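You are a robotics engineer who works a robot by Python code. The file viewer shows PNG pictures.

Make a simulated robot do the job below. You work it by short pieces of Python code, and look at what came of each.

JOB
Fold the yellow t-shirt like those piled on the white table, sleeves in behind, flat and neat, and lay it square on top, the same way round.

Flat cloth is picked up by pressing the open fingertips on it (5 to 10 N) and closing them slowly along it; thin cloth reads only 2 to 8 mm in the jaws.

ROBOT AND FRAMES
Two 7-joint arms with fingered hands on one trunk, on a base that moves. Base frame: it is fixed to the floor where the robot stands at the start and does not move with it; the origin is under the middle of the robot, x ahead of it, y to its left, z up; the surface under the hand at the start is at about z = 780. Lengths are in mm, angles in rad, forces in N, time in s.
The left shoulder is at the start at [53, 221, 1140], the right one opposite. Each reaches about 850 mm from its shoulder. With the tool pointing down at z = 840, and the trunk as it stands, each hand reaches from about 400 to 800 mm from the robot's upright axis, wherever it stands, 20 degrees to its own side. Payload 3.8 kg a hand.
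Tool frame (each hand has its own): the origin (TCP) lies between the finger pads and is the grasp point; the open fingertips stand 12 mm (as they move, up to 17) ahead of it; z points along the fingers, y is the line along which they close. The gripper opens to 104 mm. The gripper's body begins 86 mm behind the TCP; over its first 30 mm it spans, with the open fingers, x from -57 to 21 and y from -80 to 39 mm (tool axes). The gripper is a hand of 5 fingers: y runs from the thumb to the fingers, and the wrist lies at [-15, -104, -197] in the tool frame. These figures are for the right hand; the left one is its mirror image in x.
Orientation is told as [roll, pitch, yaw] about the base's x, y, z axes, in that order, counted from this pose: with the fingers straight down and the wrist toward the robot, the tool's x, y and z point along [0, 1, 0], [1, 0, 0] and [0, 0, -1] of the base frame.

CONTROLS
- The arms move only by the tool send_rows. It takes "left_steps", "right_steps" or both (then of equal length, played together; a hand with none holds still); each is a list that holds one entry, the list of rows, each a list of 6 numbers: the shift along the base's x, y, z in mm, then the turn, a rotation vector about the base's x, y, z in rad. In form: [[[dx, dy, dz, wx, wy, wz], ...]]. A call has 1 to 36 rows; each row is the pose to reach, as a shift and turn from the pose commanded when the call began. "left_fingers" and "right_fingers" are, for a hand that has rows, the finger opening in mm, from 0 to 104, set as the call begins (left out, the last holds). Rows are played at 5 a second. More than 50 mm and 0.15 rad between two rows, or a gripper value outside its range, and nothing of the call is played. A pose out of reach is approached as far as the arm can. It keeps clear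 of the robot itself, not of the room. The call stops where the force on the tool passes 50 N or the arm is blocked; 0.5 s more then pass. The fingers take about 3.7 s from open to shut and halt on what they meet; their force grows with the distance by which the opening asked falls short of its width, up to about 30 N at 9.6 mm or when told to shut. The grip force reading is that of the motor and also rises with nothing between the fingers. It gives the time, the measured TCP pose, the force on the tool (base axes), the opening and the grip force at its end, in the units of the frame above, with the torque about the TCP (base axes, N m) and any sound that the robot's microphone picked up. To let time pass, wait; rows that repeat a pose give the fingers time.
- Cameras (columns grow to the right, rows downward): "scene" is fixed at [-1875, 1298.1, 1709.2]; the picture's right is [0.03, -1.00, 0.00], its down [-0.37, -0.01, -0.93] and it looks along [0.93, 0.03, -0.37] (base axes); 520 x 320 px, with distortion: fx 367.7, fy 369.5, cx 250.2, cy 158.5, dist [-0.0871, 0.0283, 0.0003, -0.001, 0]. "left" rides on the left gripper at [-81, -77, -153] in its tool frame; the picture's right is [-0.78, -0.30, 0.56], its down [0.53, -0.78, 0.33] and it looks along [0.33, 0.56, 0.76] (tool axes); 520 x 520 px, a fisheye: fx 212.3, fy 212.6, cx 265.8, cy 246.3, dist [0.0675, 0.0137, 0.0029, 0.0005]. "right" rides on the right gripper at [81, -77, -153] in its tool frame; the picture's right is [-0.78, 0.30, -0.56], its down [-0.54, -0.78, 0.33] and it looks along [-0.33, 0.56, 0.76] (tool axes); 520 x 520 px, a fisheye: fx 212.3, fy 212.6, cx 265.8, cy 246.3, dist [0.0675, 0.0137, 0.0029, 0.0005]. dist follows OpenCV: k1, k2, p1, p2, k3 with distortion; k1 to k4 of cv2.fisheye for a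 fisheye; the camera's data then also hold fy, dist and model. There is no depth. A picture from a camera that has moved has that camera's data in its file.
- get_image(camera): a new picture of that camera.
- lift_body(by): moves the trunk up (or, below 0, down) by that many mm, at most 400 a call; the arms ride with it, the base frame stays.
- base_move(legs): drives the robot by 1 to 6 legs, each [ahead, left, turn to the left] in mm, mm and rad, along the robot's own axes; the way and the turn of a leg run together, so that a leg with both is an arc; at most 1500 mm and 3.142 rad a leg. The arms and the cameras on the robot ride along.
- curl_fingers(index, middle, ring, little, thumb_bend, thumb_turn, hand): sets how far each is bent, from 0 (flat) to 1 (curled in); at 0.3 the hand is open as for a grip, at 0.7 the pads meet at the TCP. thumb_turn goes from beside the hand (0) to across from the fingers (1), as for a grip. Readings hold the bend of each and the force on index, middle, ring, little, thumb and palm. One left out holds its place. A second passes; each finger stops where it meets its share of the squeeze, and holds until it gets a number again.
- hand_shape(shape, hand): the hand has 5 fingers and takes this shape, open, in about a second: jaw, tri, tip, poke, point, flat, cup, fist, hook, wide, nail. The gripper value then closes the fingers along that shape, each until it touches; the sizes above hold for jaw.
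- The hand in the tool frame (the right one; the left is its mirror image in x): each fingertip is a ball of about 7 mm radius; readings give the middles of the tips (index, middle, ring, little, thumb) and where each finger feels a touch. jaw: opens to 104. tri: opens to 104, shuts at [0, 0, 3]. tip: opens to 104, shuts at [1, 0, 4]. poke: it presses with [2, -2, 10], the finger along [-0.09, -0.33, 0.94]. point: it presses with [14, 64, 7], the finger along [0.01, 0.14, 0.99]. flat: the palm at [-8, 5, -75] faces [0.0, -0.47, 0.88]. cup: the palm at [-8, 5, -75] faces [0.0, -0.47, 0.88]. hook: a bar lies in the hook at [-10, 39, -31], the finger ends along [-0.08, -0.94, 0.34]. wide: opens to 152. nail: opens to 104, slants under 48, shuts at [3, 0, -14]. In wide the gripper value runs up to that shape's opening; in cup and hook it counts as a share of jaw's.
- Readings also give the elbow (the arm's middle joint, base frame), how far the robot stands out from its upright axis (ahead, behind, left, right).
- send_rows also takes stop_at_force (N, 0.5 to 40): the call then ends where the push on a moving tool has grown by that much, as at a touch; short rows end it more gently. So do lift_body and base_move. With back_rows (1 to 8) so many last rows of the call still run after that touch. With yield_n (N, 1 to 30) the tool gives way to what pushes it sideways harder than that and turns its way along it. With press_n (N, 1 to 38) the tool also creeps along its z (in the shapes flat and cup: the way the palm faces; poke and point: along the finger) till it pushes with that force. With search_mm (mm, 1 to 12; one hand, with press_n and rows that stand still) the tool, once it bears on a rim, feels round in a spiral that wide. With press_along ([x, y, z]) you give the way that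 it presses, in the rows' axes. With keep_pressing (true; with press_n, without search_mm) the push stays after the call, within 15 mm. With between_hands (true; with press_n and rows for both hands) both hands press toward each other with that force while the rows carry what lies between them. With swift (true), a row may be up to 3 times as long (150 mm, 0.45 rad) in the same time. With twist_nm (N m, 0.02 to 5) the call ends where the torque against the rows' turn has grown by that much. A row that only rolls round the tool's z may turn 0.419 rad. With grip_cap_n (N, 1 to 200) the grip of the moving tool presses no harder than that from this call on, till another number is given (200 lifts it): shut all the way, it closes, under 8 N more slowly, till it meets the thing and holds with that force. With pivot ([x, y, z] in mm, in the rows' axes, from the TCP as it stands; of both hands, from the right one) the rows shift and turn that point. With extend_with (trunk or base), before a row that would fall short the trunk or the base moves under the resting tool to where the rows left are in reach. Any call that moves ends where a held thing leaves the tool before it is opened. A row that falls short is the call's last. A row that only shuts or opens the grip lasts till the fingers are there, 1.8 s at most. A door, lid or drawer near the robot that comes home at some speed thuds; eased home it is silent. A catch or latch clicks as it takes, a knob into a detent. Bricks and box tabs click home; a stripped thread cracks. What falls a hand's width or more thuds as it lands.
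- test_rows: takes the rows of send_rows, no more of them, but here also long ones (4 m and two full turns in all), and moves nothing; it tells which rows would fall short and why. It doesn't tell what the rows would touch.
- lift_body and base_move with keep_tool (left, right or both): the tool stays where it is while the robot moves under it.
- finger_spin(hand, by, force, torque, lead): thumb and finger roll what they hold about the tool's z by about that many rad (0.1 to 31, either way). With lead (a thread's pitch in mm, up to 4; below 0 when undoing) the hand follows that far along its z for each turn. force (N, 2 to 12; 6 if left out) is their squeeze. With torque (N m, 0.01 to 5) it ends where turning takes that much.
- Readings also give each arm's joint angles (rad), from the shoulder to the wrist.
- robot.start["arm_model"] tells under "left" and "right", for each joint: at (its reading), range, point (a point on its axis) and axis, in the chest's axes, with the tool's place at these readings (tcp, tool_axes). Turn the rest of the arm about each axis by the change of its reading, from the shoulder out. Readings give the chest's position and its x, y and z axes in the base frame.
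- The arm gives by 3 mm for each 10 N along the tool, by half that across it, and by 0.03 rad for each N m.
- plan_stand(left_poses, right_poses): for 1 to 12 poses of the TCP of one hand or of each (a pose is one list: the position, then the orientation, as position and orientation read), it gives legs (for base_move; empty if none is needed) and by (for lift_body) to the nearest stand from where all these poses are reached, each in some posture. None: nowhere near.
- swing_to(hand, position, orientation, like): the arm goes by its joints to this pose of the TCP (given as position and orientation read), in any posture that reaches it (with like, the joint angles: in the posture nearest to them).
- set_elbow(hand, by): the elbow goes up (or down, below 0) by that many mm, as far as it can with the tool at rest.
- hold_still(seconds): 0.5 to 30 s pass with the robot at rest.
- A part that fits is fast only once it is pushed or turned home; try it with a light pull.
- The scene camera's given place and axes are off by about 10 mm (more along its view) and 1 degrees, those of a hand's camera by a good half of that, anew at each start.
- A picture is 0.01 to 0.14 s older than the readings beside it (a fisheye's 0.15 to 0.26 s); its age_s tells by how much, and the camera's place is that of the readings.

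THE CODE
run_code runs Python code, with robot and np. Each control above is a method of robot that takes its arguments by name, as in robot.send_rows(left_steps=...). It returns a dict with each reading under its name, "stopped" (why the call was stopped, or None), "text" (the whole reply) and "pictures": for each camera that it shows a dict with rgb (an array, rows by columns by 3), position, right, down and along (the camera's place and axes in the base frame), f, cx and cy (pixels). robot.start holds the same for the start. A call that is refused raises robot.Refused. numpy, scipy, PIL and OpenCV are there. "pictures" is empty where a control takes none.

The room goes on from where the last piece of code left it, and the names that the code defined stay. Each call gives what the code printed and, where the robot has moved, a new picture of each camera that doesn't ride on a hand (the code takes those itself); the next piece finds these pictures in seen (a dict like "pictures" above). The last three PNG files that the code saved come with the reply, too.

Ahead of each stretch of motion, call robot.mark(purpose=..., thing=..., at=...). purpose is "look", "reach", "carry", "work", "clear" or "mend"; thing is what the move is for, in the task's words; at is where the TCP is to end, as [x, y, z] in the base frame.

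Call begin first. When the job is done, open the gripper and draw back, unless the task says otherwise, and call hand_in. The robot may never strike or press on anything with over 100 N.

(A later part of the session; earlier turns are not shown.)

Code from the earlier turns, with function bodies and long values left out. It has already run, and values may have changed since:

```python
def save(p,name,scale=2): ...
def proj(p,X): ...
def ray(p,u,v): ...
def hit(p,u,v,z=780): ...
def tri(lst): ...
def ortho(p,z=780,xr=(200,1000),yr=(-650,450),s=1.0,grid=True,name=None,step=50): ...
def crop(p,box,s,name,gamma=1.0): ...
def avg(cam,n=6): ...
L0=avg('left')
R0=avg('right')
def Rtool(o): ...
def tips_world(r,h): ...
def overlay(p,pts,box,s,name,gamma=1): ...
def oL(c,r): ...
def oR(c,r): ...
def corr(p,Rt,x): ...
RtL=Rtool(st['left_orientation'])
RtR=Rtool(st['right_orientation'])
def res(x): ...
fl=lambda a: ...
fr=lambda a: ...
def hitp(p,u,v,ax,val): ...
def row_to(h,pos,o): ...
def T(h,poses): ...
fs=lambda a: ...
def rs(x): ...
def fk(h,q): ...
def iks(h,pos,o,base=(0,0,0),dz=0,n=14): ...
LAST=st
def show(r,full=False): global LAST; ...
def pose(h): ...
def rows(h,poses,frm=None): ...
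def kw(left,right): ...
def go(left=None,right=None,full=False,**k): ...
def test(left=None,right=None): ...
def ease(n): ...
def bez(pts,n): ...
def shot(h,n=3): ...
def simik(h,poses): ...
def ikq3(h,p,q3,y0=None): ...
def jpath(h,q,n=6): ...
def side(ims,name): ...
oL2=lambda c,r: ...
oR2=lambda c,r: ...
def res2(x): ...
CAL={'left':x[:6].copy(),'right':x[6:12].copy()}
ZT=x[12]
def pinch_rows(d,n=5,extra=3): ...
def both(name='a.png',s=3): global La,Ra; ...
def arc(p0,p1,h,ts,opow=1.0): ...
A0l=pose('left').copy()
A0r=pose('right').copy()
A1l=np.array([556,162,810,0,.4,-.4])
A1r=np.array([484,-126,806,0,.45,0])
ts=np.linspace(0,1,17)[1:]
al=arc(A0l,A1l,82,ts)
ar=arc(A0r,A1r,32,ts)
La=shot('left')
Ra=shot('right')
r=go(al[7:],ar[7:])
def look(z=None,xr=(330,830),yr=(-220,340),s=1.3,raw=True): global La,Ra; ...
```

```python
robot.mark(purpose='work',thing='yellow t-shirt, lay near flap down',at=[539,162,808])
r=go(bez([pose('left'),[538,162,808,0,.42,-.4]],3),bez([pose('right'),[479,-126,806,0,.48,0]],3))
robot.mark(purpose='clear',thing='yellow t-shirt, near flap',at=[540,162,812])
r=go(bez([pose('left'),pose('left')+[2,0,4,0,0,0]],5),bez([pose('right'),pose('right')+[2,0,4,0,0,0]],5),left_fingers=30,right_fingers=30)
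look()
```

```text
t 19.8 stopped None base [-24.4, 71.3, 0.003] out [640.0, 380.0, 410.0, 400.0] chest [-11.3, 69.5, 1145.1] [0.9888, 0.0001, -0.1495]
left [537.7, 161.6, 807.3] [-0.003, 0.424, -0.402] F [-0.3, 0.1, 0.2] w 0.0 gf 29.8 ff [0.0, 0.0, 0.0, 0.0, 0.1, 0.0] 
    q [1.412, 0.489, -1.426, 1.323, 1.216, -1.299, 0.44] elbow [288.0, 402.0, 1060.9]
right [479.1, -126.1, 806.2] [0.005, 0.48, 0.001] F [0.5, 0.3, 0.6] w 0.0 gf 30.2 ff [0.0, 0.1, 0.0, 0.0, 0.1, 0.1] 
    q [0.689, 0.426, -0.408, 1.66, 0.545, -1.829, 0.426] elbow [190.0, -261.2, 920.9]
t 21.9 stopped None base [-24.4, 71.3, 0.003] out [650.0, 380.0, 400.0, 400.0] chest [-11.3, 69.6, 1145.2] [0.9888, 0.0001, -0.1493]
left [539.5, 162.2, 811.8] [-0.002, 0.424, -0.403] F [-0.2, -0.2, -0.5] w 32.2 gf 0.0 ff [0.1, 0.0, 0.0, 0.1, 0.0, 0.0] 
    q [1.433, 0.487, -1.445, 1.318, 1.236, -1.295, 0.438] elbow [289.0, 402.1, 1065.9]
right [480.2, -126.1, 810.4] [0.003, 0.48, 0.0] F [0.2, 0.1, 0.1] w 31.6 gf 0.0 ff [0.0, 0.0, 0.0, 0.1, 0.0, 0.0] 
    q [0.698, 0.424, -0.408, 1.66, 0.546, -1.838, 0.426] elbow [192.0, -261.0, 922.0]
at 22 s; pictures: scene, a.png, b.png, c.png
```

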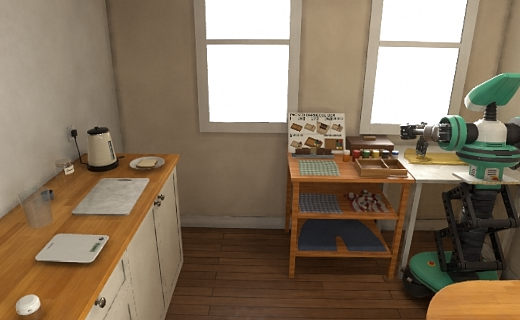

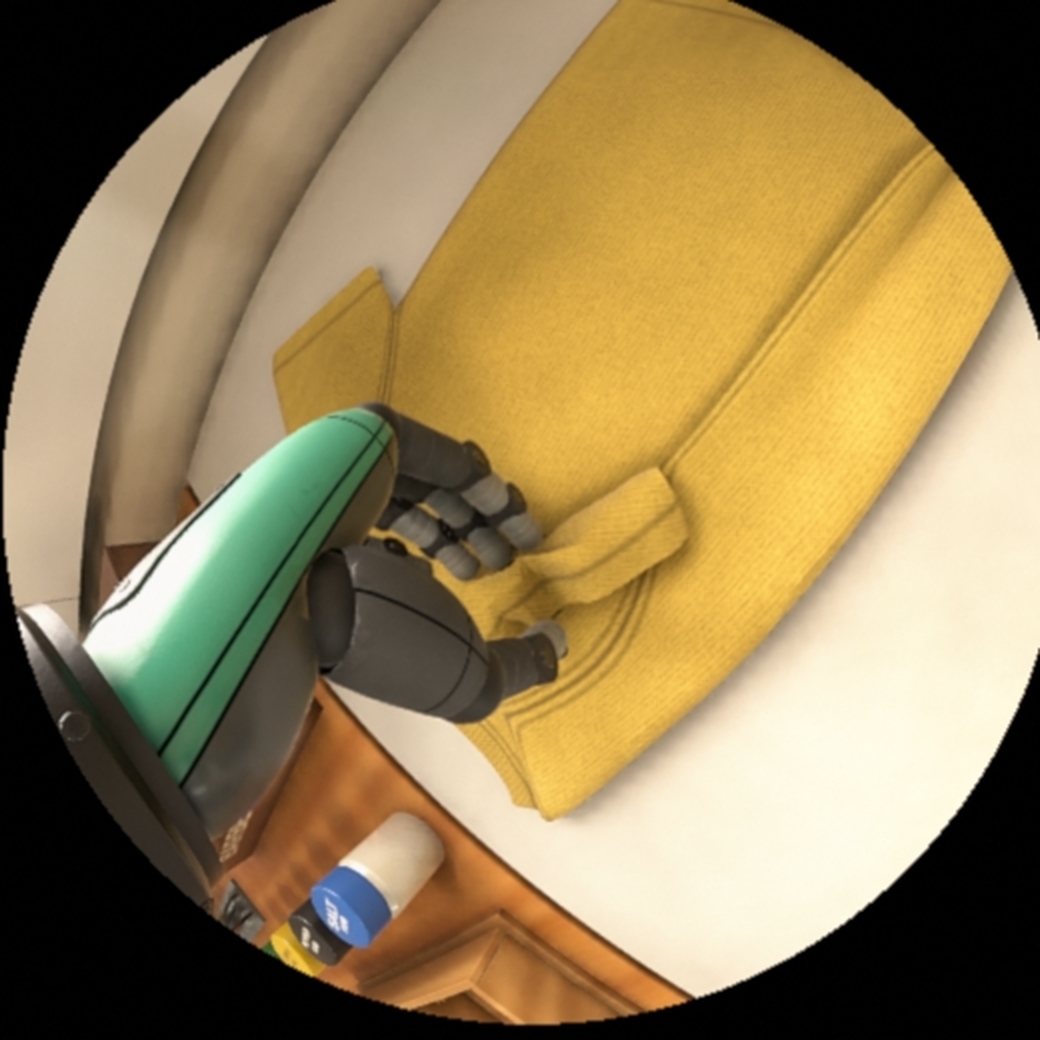

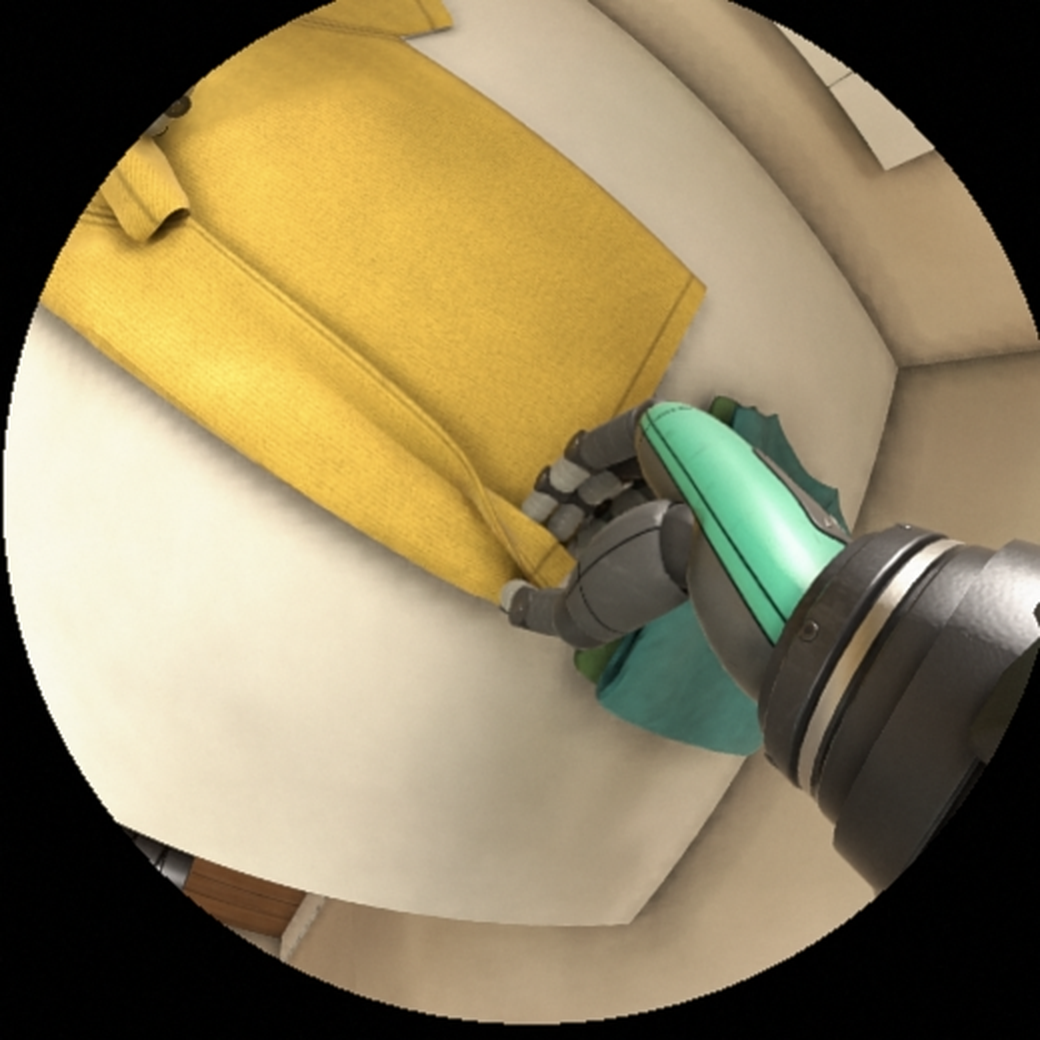

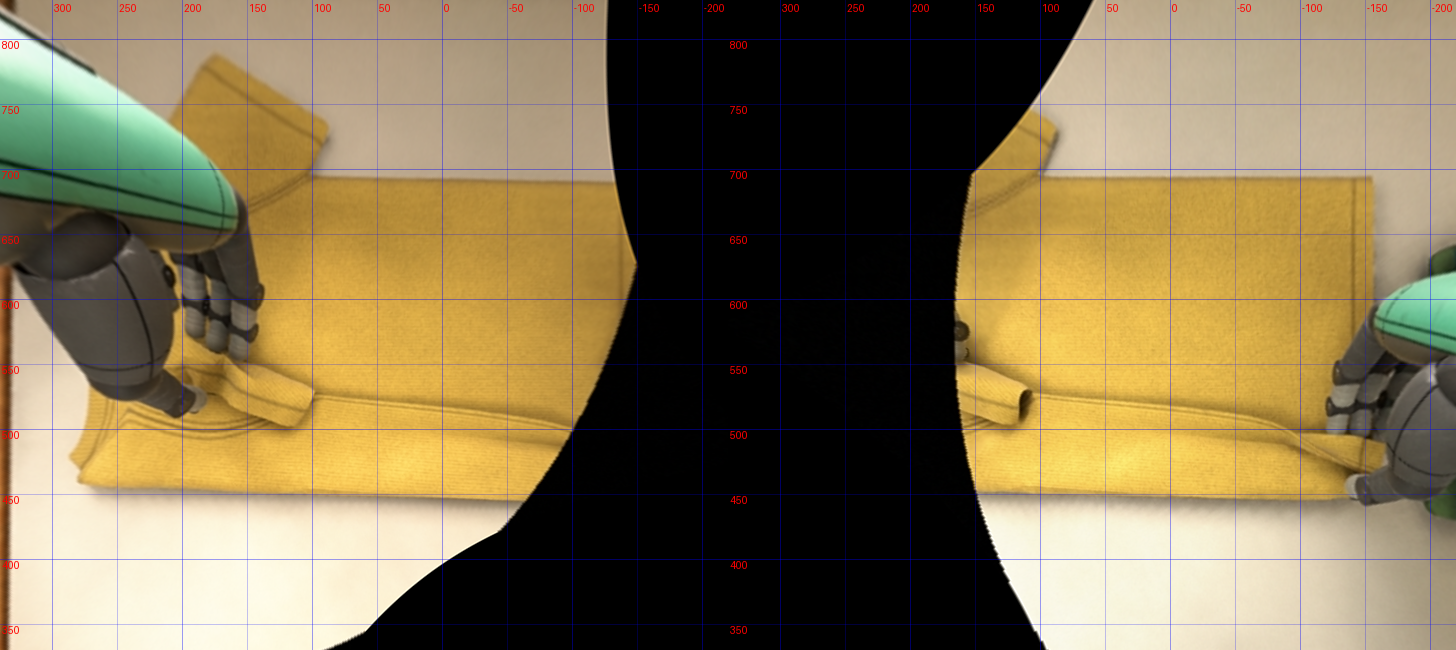

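```python
overlay(La,tips_world(LAST,'left'),(220,215,360,355),7,'a.png')
crop(Ra,(200,200,320,320),8,'b.png')
crop(Ra,(30,40,130,140),8,'c.png')
print(tips_world(LAST,'left'),tips_world(LAST,'right'))
print(tri([(La,690/2,540/2),(Ra,146/2,241/2)]),tri([(La,660/2,466/2),(Ra,187/2,208/2)]))
```

```text
[[553.665 149.304 799.37 ]
 [560.563 164.625 798.414]
 [569.601 179.153 802.023]
 [581.074 190.485 812.398]
 [518.465 170.615 817.526]] [[ 497.616 -120.189  797.294]
 [ 497.719 -137.888  796.843]
 [ 500.193 -154.097  798.995]
 [ 507.062 -169.336  810.024]
 [ 458.467 -126.592  818.894]]
(array([503.058, 113.369, 788.609]), [2.5, 2.5]) (array([526.456,  96.812, 801.317]), [0.0, 0.0])
at 22 s; pictures: a.png, b.png, c.png
```

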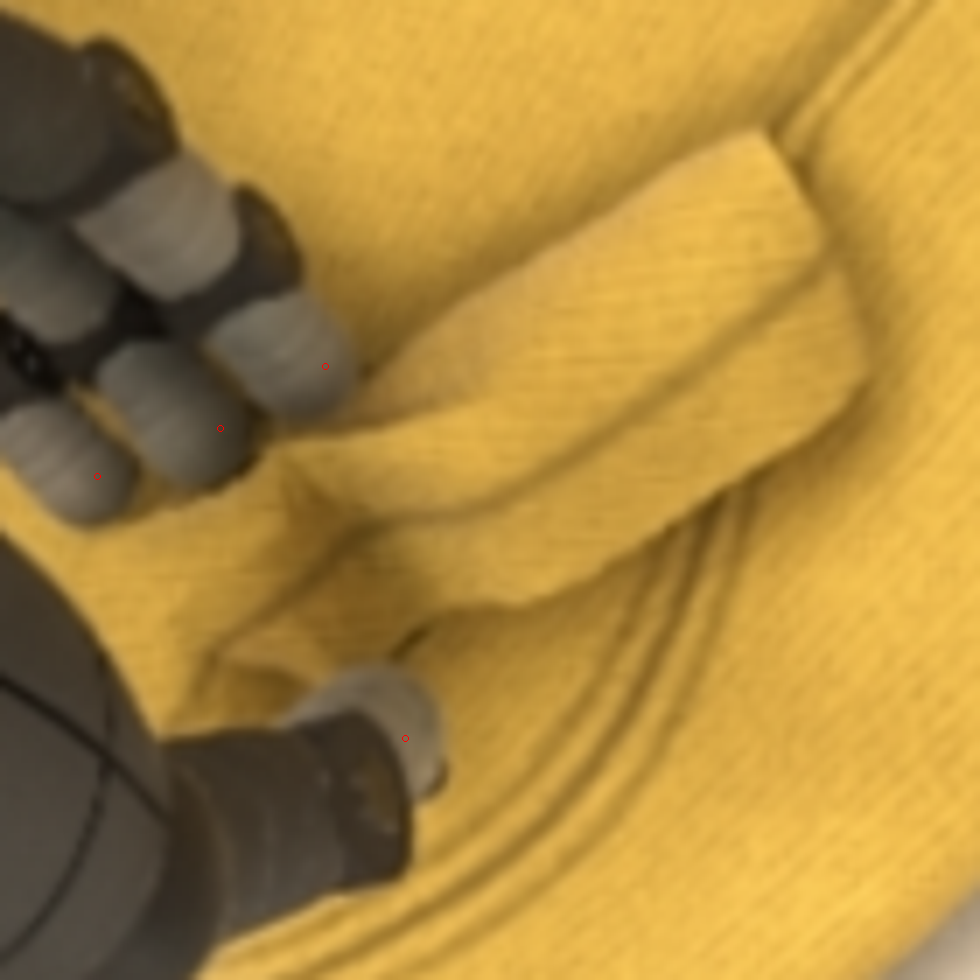

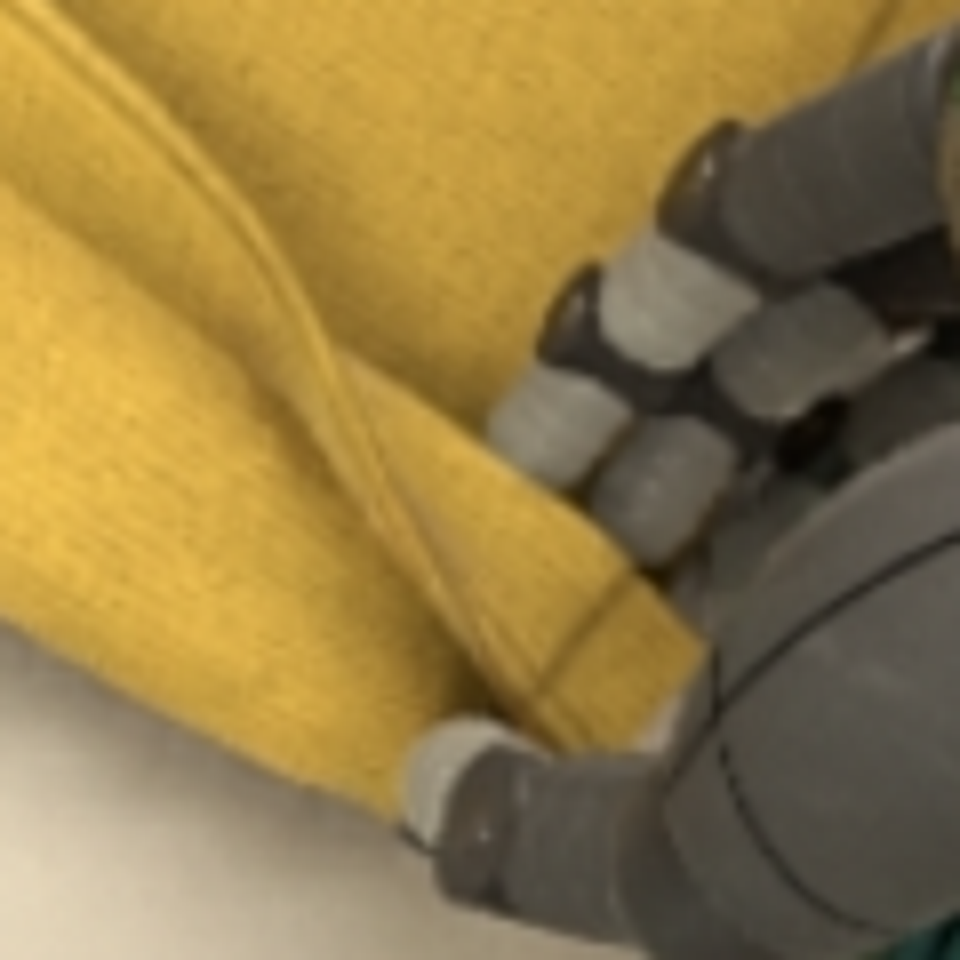

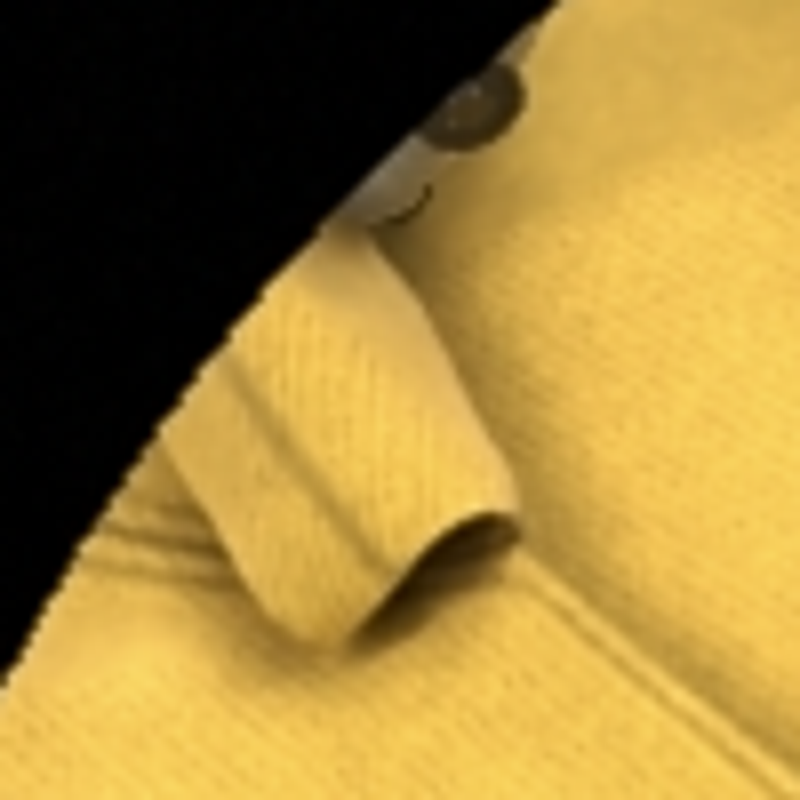

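```python
from scipy.interpolate import PchipInterpolator
def by_tip(tip,p): 
    p=np.array(p,float);return np.r_[p[:3]-Rtool(p[3:])@np.array(tip),p[3:]]
def spl(ts,pts,n=None):
    f=PchipInterpolator(ts,np.array(pts,float));return [f(t) for t in range(1,int(ts[-1])+1)]
th=[0,-24,2.8]
tl=np.r_[tips_world(LAST,'left')[4],pose('left')[3:]];tr=np.r_[tips_world(LAST,'right')[4],pose('right')[3:]]
ts=[0,3,5,8,12,14,18]
pl=[by_tip(th,p) for p in spl(ts,[tl,[503,165,812,0,.05,-.38],[500,162,798,0,-.15,-.36],[525,153,797,0,-.2,-.36],[575,136,798,0,-.2,-.36],[600,130,812,0,-.15,-.36],[625,135,885,0,0,-.36]])]
pr=[by_tip(th,p) for p in spl(ts,[tr,[454,-128,812,0,.15,0],[456,-129,799,0,-.1,0],[477,-130,794,0,-.2,0],[520,-130,795,0,-.2,0],[548,-129,810,0,-.15,0],[590,-126,885,0,0,0]])]
test(pl,pr)
robot.mark(purpose='work',thing='yellow t-shirt, smooth out near cuff and hem corner',at=list(pl[-1][:3]))
r=go(pl,pr)
look()
```

```text
every row is in reach
t 26.1 stopped None base [-24.4, 71.3, 0.003] out [740.0, 380.0, 390.0, 390.0] chest [-11.4, 69.6, 1145.5] [0.9888, 0.0, -0.149]
left [648.0, 126.6, 887.6] [-0.002, -0.006, -0.361] F [-0.4, 0.3, -0.1] w 29.4 gf 0.0 ff [0.0, 0.0, 0.0, 0.0, 0.0, 0.0] 
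    q [1.504, 0.433, -1.391, 1.225, 1.066, -0.997, 0.497] elbow [300.1, 387.2, 1086.1]
right [614.5, -126.0, 887.5] [-0.001, 0.007, 0.004] F [-0.4, 0.1, 0.0] w 31.6 gf 0.1 ff [0.1, 0.0, 0.1, 0.0, 0.0, 0.1] 
    q [0.871, 0.375, -0.408, 1.543, 0.379, -1.473, 0.365] elbow [229.9, -248.0, 951.0]
at 26 s; pictures: scene, a.png, b.png, c.png
```

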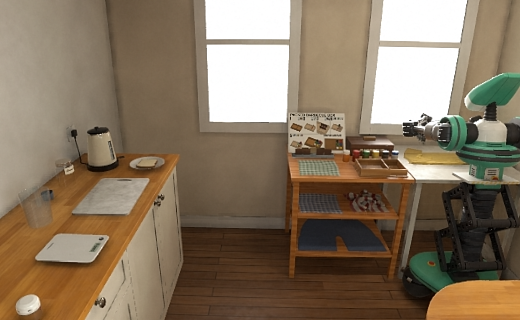

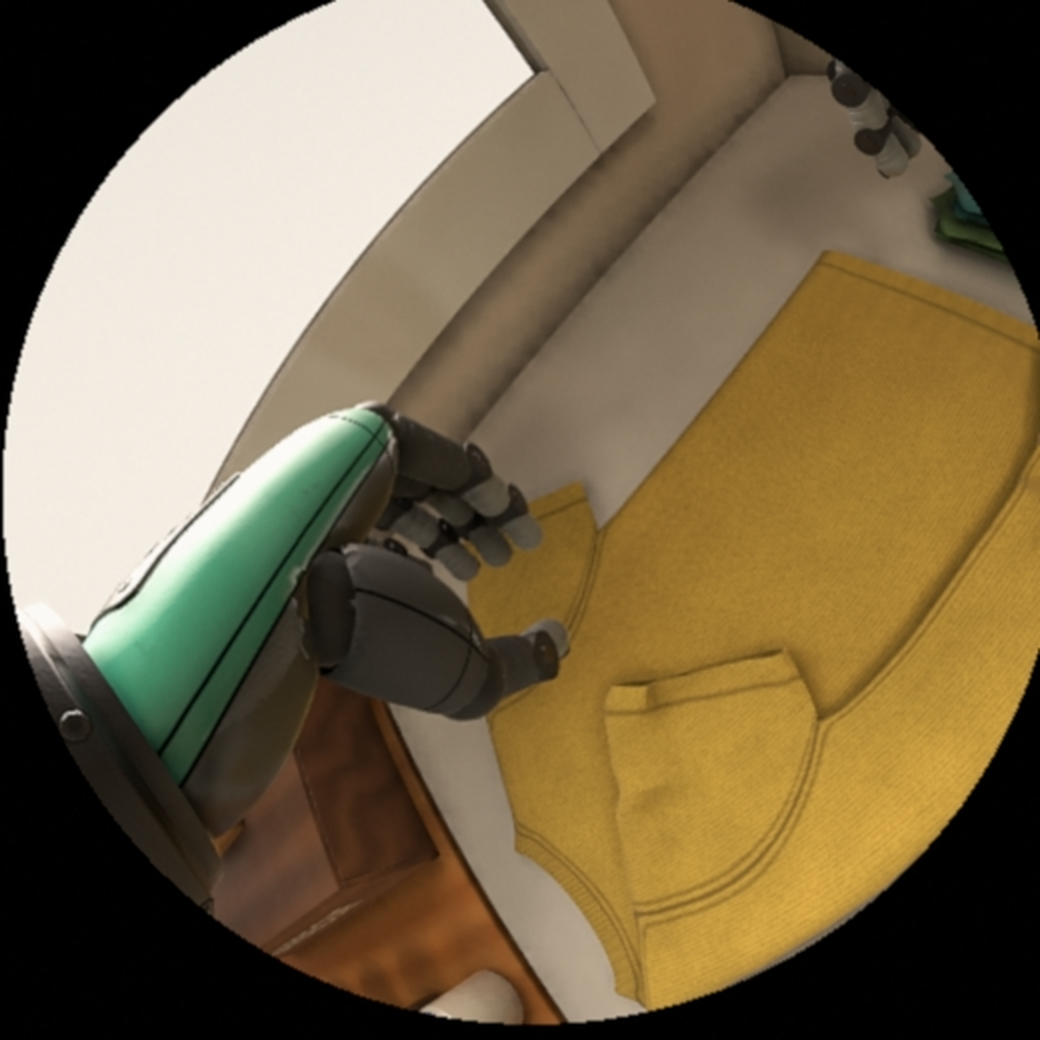

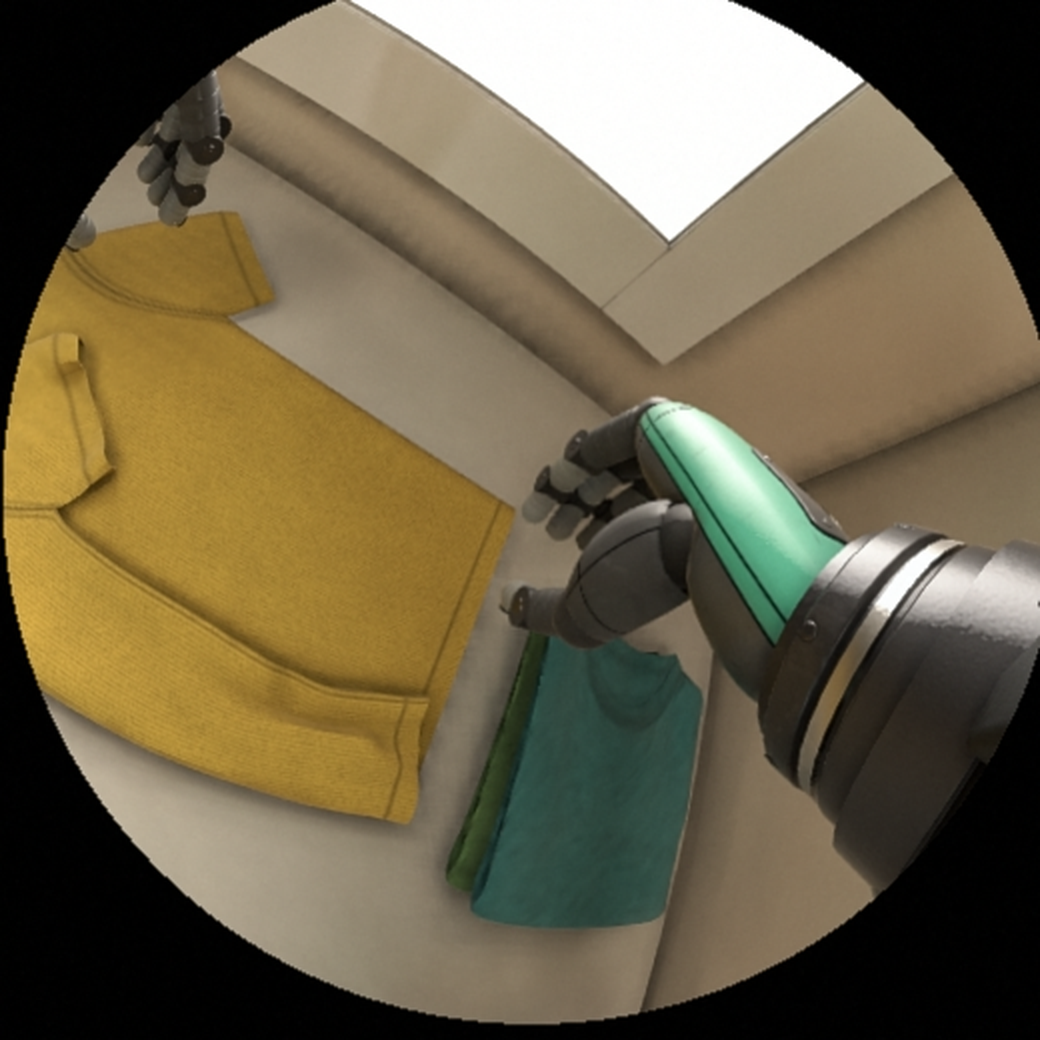

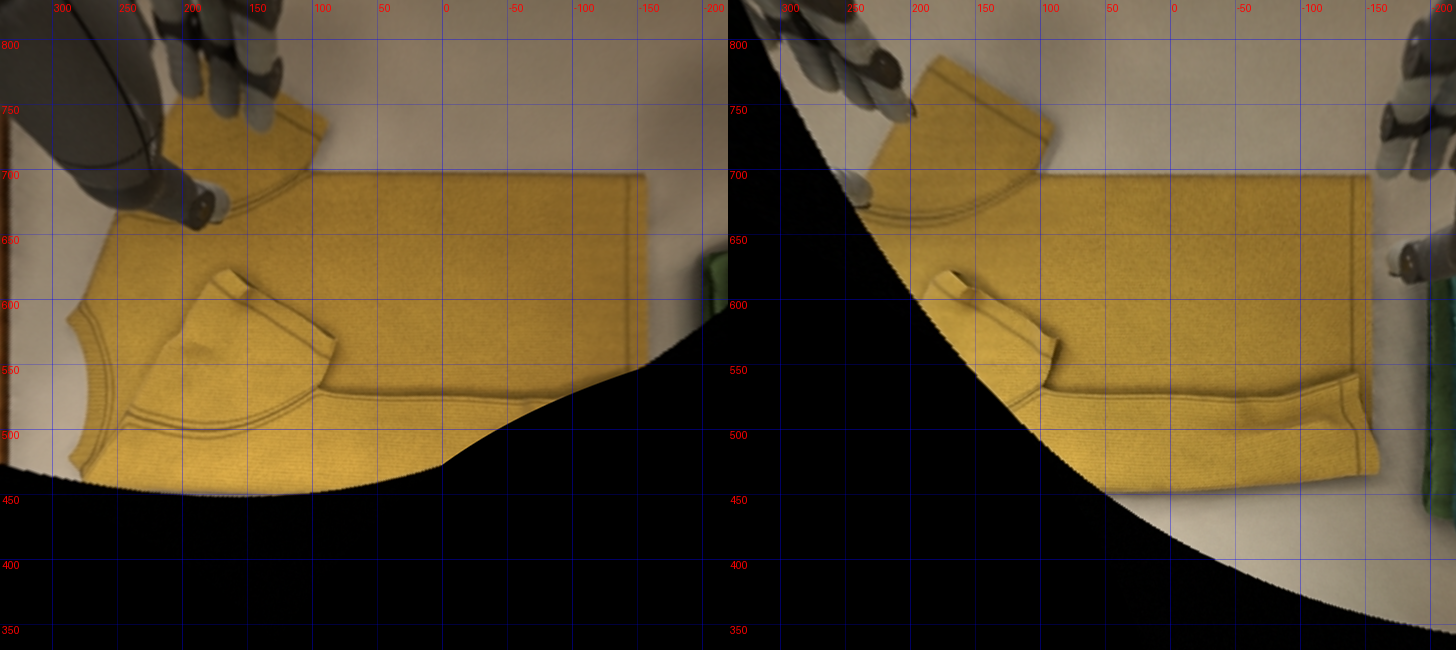

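```python
R3=Ra;L3=La
crop(Ra,(130,310,260,440),7,'a.png',.7)
q=dict(Ra);q['rgb']=((Ra['rgb']/255.)**.6*255).astype(np.uint8)
ortho(q,z=808,xr=(390,690),yr=(-430,-130),s=3,name='b.png',step=20)
crop(La,(440,80,520,160),10,'c.png',.6)
R0c=corr(R0,RtR,CAL['right']);L0c=corr(L0,RtL,CAL['left'])
print(tri([(L0c,*fl((342,252))),(R0c,*fr((472,133)))]))
```

```text
(array([ 640.939, -234.596,  808.34 ]), [0.4, 0.4])
at 26 s; pictures: a.png, b.png, c.png
```

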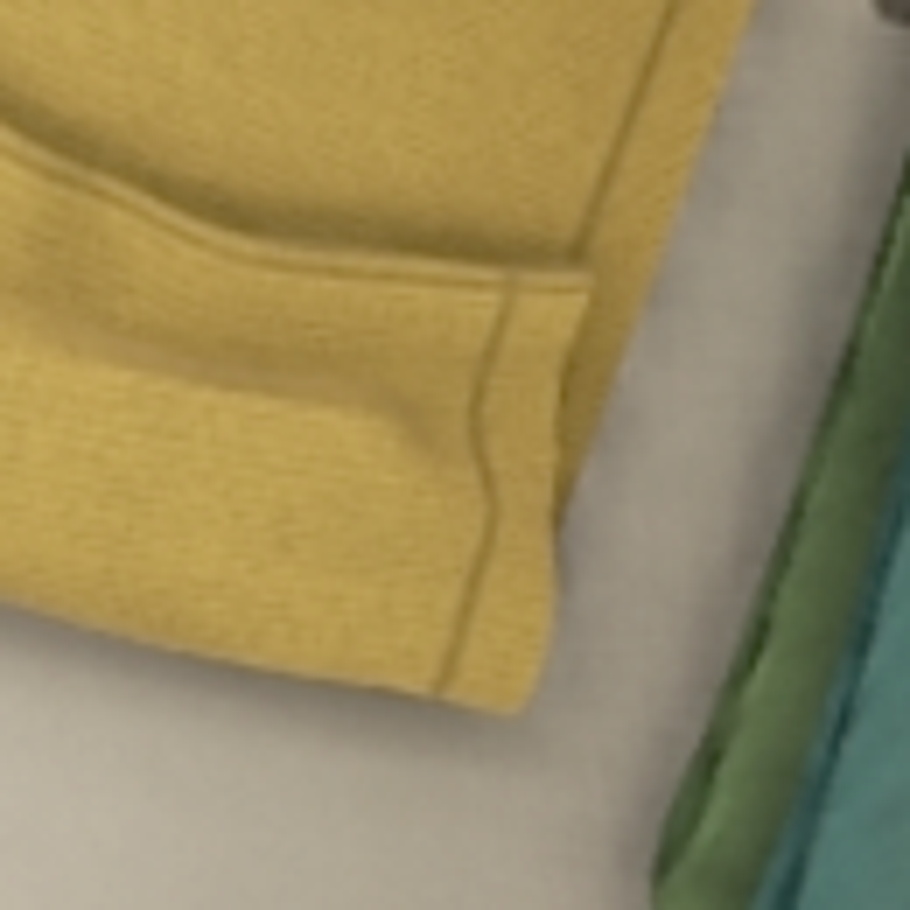

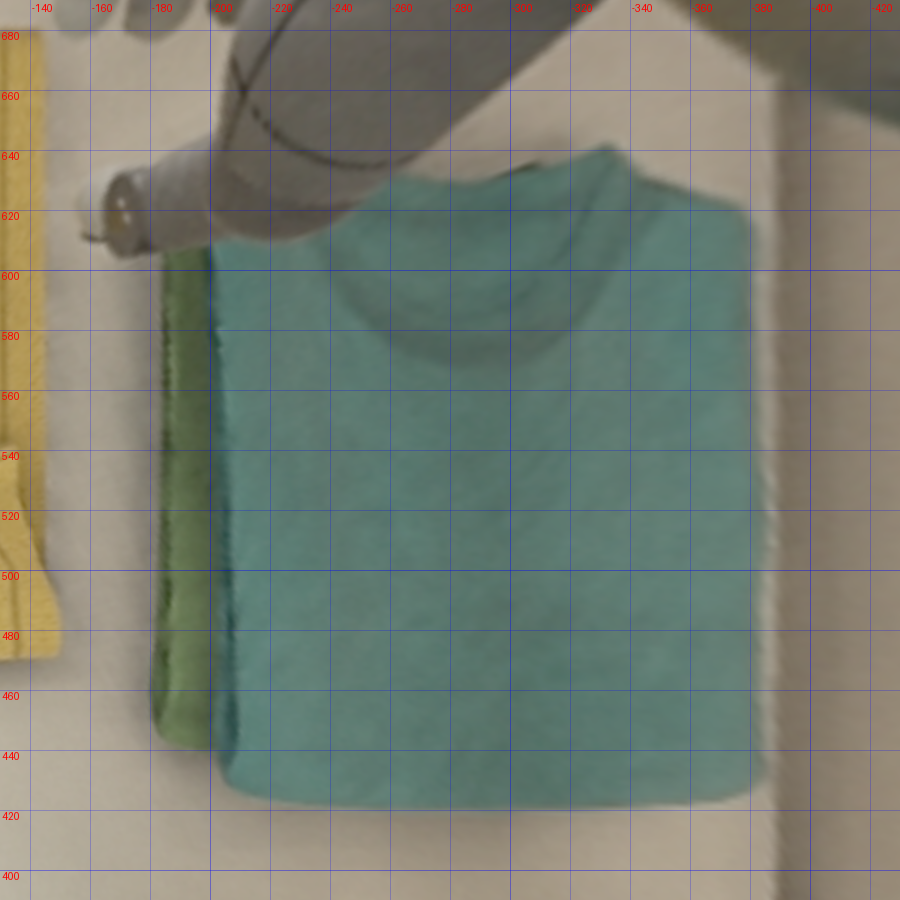

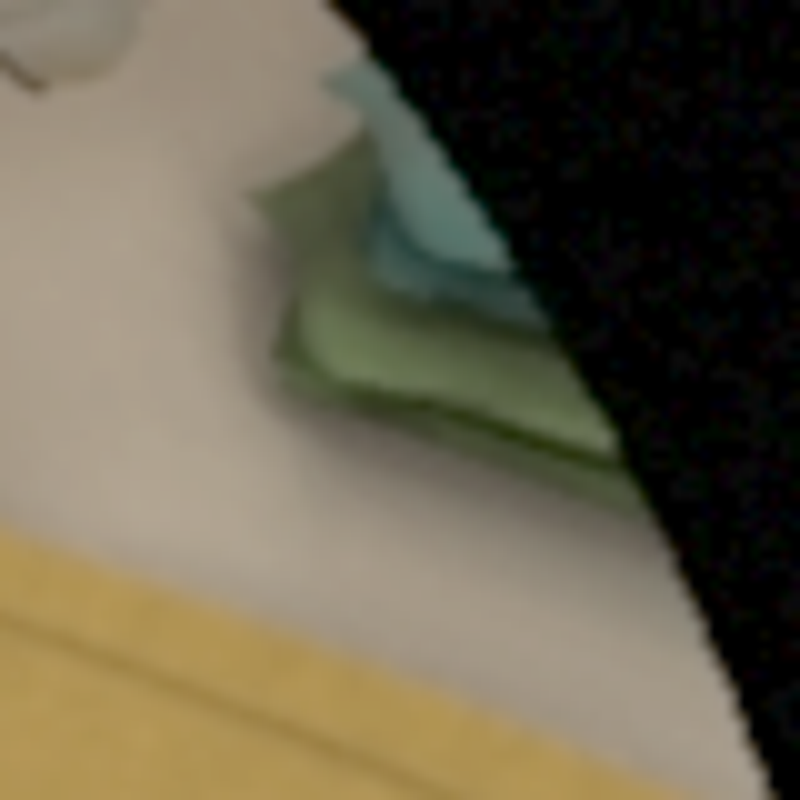

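```python
robot.mark(purpose='reach',thing='yellow t-shirt, far sleeve and hem corner',at=[748,152,800])
r=show(robot.base_move(legs=[[38,-44,0]],keep_tool='both'))
gl=np.array([747,151,798,0,0,-.45]);gr=np.array([675.5,-128,796,0,0,0])
pl=bez([pose('left'),gl+[-10,-3,75,0,0,0],gl],9);pr=bez([pose('right'),gr+[-5,0,75,0,0,0],gr],9)
test(pl+[gl-[0,0,7,0,0,0]],pr+[gr-[0,0,7,0,0,0]])
A1l=np.array([516,152,815,0,-.55,.4]);A1r=np.array([598,-128,808,0,-.55,0])
ts=np.linspace(0,1,17)[1:]
al=arc(gl,A1l,82,ts);ar=arc(gr,A1r,30,ts)
test(pl+al,pr+ar)
for o in simik('right',pr+ar)[8::3]:print(*o)
for o in simik('left',pl+al)[8::3]:print(*o)
look(raw=False)
```

```text
t 28.0 stopped None base [10.8, 28.2, -0.001] out [700.0, 390.0, 450.0, 380.0] chest [27.5, 27.3, 1145.2] [0.9888, 0.0018, -0.149]
left [648.7, 129.8, 887.3] [-0.004, -0.006, -0.358] F [-0.2, -0.1, 0.1] w 29.4 gf 0.1 ff [0.1, 0.1, 0.0, 0.1, 0.1, 0.0] 
    q [1.491, 0.649, -1.407, 1.491, 1.061, -1.005, 0.56] elbow [311.2, 402.3, 1087.1]
right [615.4, -123.2, 888.2] [-0.002, 0.004, 0.005] F [0.1, -0.2, 0.1] w 31.6 gf 0.1 ff [0.0, 0.1, 0.1, 0.0, 0.0, 0.0] 
    q [0.798, 0.349, -0.454, 1.716, 0.316, -1.564, 0.473] elbow [257.0, -281.1, 932.9]
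every row is in reach
every row is in reach
[ 0.83  0.27 -0.5   1.32  0.27 -1.23  0.42] [ 268. -258.  935.]
[ 0.75  0.32 -0.49  1.49  0.22 -1.21  0.47] [ 249. -272.  922.]
[ 0.65  0.37 -0.49  1.65  0.15 -1.17  0.53] [ 224. -286.  909.]
[ 0.54  0.41 -0.48  1.79  0.06 -1.11  0.59] [ 195. -299.  897.]
[ 0.41  0.44 -0.47  1.89 -0.07 -1.01  0.67] [ 163. -307.  887.]
[ 0.3   0.45 -0.46  1.92 -0.23 -0.87  0.76] [ 133. -308.  877.]
[ 1.41  0.23 -1.33  0.57  1.37 -0.77 -0.17] [ 345.  287. 1058.]
[ 1.46  0.53 -1.46  1.17  1.03 -0.77  0.5 ] [ 324.  371. 1073.]
[ 1.45  0.71 -1.46  1.59  0.68 -0.93  1.  ] [ 298.  417. 1079.]
[ 1.39  0.81 -1.47  1.91  0.39 -1.18  1.35] [ 277.  440. 1070.]
[ 1.29  0.81 -1.53  2.09  0.12 -1.45  1.6 ] [ 269.  440. 1048.]
[ 1.18  0.71 -1.63  2.09 -0.13 -1.7   1.79] [ 271.  418. 1014.]
at 28 s; pictures: scene, c.png
```

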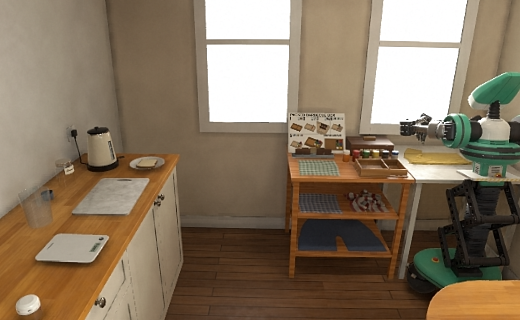

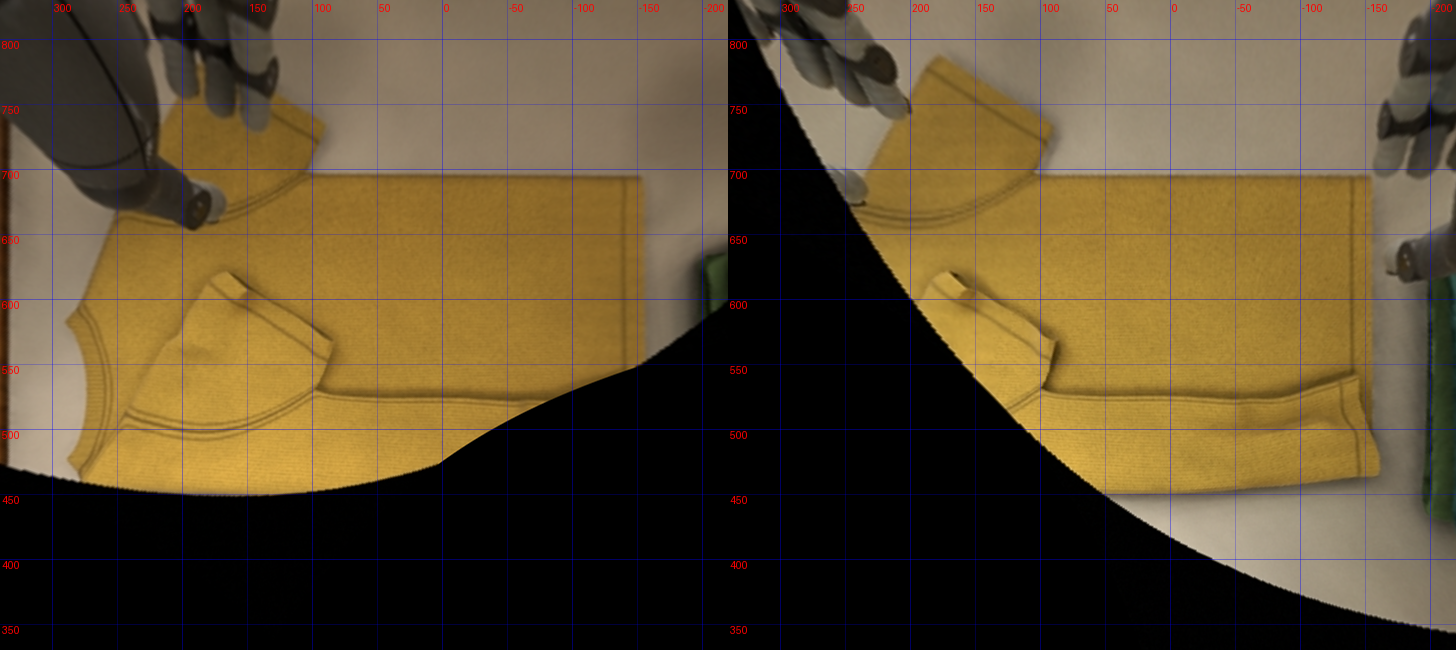

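```python
gl=np.array([748,150,798,0,0,-.47]);gr=np.array([675.5,-129,796,0,0,0])
pl=bez([pose('left'),gl+[-10,-3,75,0,0,0],gl],9);pr=bez([pose('right'),gr+[-5,0,75,0,0,0],gr],9)
robot.mark(purpose='reach',thing='yellow t-shirt, far sleeve and hem corner',at=[748,150,792])
r=go(pl,pr,left_fingers=26,right_fingers=26)
z=[[[0.]*6]*4]
r=show(robot.send_rows(left_steps=z,right_steps=z,press_n=7))
both()
print(r['left_fingertips'],r['right_fingertips'])
```

```text
t 30.3 stopped None base [10.7, 28.2, -0.001] out [800.0, 390.0, 340.0, 360.0] chest [27.8, 27.0, 1145.2] [0.9888, 0.0017, -0.1493]
left [748.2, 149.9, 798.0] [-0.002, 0.0, -0.466] F [-0.1, 0.0, 0.0] w 28.1 gf 0.1 ff [0.0, 0.1, 0.0, 0.0, 0.0, 0.0] 
    q [1.401, 0.215, -1.281, 0.548, 1.356, -0.78, -0.216] elbow [346.0, 282.8, 1056.0]
right [675.6, -129.1, 795.7] [0.0, 0.0, -0.002] F [0.1, 0.1, 0.6] w 26.1 gf 0.1 ff [0.1, 0.0, 0.0, 0.0, 0.0, 0.0] 
    q [0.833, 0.267, -0.496, 1.318, 0.265, -1.234, 0.415] elbow [268.0, -257.1, 934.0]
t 31.6 stopped None base [10.7, 28.2, -0.001] out [800.0, 390.0, 340.0, 360.0] chest [26.1, 26.8, 1145.4] [0.989, 0.0017, -0.1479]
left [748.4, 148.2, 794.0] [-0.002, -0.007, -0.464] F [0.5, 0.0, 5.5] w 22.2 gf 2.1 ff [0.0, 0.0, 0.0, 0.0, 0.1, 0.0] 
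    q [1.395, 0.195, -1.271, 0.513, 1.361, -0.764, -0.239] elbow [346.0, 276.9, 1053.9]
right [675.0, -129.4, 788.3] [0.0, -0.004, -0.002] F [-0.2, -0.2, 5.1] w 26.2 gf 0.2 ff [0.1, 0.0, 0.0, 0.1, 0.0, 0.1] 
    q [0.822, 0.264, -0.497, 1.304, 0.258, -1.211, 0.417] elbow [266.0, -257.0, 933.1]
[[-6.4, 16.0, 2.8], [10.9, 17.1, 2.8], [27.1, 14.7, 0.7], [43.0, 16.0, -11.6], [-0.7, -15.0, 1.4]] [[6.1, 20.4, 4.2], [-11.4, 20.3, 4.4], [-27.2, 20.7, 0.7], [-42.6, 23.4, -12.2], [-0.2, -21.2, 2.8]]
at 32 s; pictures: scene, a.png
```

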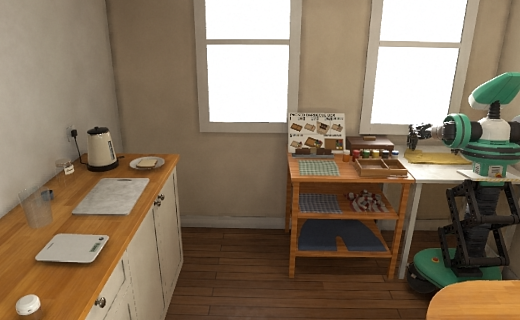

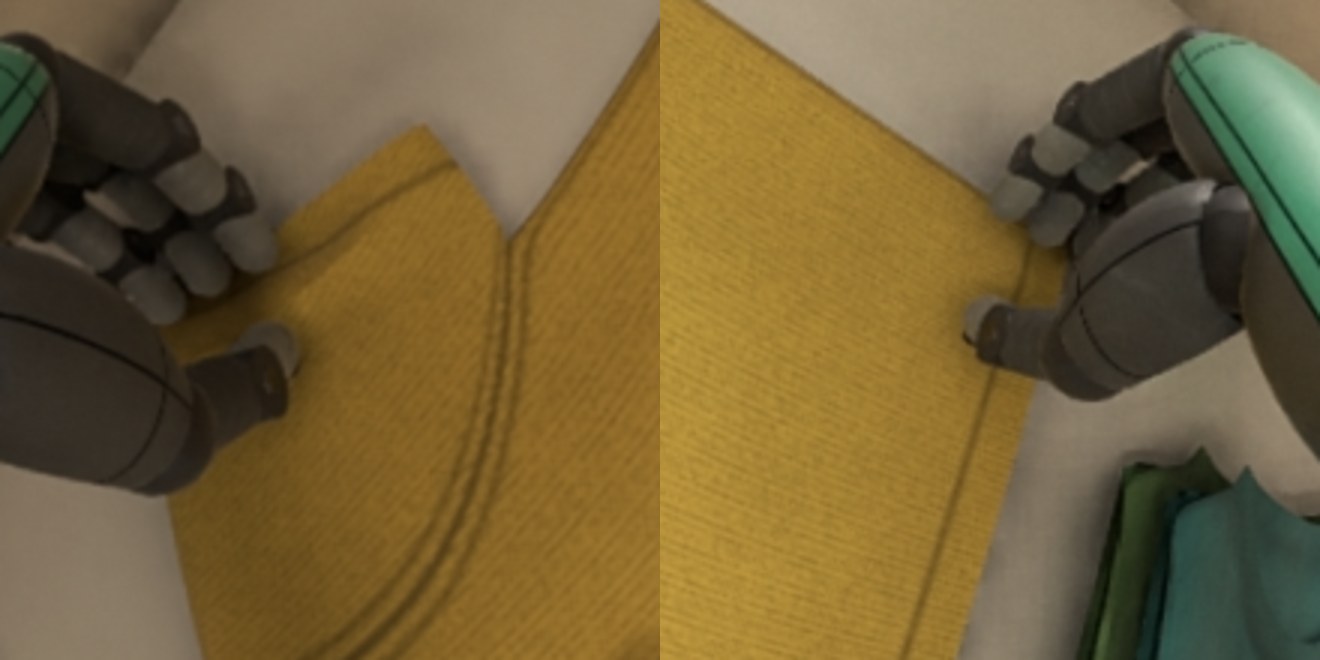

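```python
robot.mark(purpose='work',thing='yellow t-shirt, pinch far sleeve and hem corner',at=[742,151,794])
r=show(robot.send_rows(left_steps=pinch_rows(-7*np.array([np.cos(-.47),np.sin(-.47)]),4,3),right_steps=pinch_rows([-10,0],4,3),press_n=7,left_fingers=0,right_fingers=0))
both('c.png')
A0l=pose('left').copy();A0r=pose('right').copy()
A1l=np.array([516,151,815,0,-.55,.42]);A1r=np.array([594,-129,808,0,-.55,0])
al=arc(A0l,A1l,88,ts);ar=arc(A0r,A1r,30,ts)
robot.mark(purpose='work',thing='yellow t-shirt, fold far side and sleeve in',at=list(A1l[:3]))
r=go(al[:7],ar[:7])
La=shot('left');Ra=shot('right');save(La,'a.png');save(Ra,'b.png')
```

```text
t 33.5 stopped None base [10.7, 28.2, -0.001] out [780.0, 390.0, 340.0, 360.0] chest [25.7, 27.0, 1145.3] [0.989, 0.002, -0.1476]
left [743.1, 152.9, 794.2] [0.002, -0.009, -0.473] F [1.9, 1.4, 9.2] w 3.4 gf 29.9 ff [0.0, 0.0, 0.0, 0.0, 0.0, 0.1] 
    q [1.382, 0.25, -1.281, 0.606, 1.34, -0.768, -0.197] elbow [343.1, 293.1, 1051.1]
right [665.2, -128.9, 788.5] [0.0, -0.004, -0.003] F [-0.3, 0.1, 6.1] w 0.0 gf 30.3 ff [0.1, 0.0, 0.1, 0.0, 0.0, 0.0] 
    q [0.792, 0.279, -0.494, 1.36, 0.255, -1.23, 0.429] elbow [259.0, -261.0, 926.8]
t 36.5 stopped None base [10.7, 28.2, -0.001] out [680.0, 390.0, 470.0, 390.0] chest [27.3, 26.6, 1145.0] [0.9888, 0.0017, -0.1492]
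left [646.8, 152.1, 884.1] [-0.002, -0.241, -0.077] F [0.5, -0.7, 0.0] w 0.0 gf 29.6 ff [0.0, 0.1, 0.0, 0.0, 0.0, 0.0] 
    q [1.342, 0.756, -1.351, 1.731, 0.543, -1.044, 1.08] elbow [284.0, 428.0, 1060.0]
right [635.5, -129.3, 822.8] [0.0, -0.235, 0.0] F [-0.3, 0.7, -0.5] w 0.0 gf 29.7 ff [0.1, 0.1, 0.0, 0.0, 0.0, 0.0] 
    q [0.583, 0.384, -0.471, 1.726, 0.112, -1.155, 0.546] elbow [207.0, -290.9, 899.9]
at 37 s; pictures: scene, c.png, a.png, b.png
```

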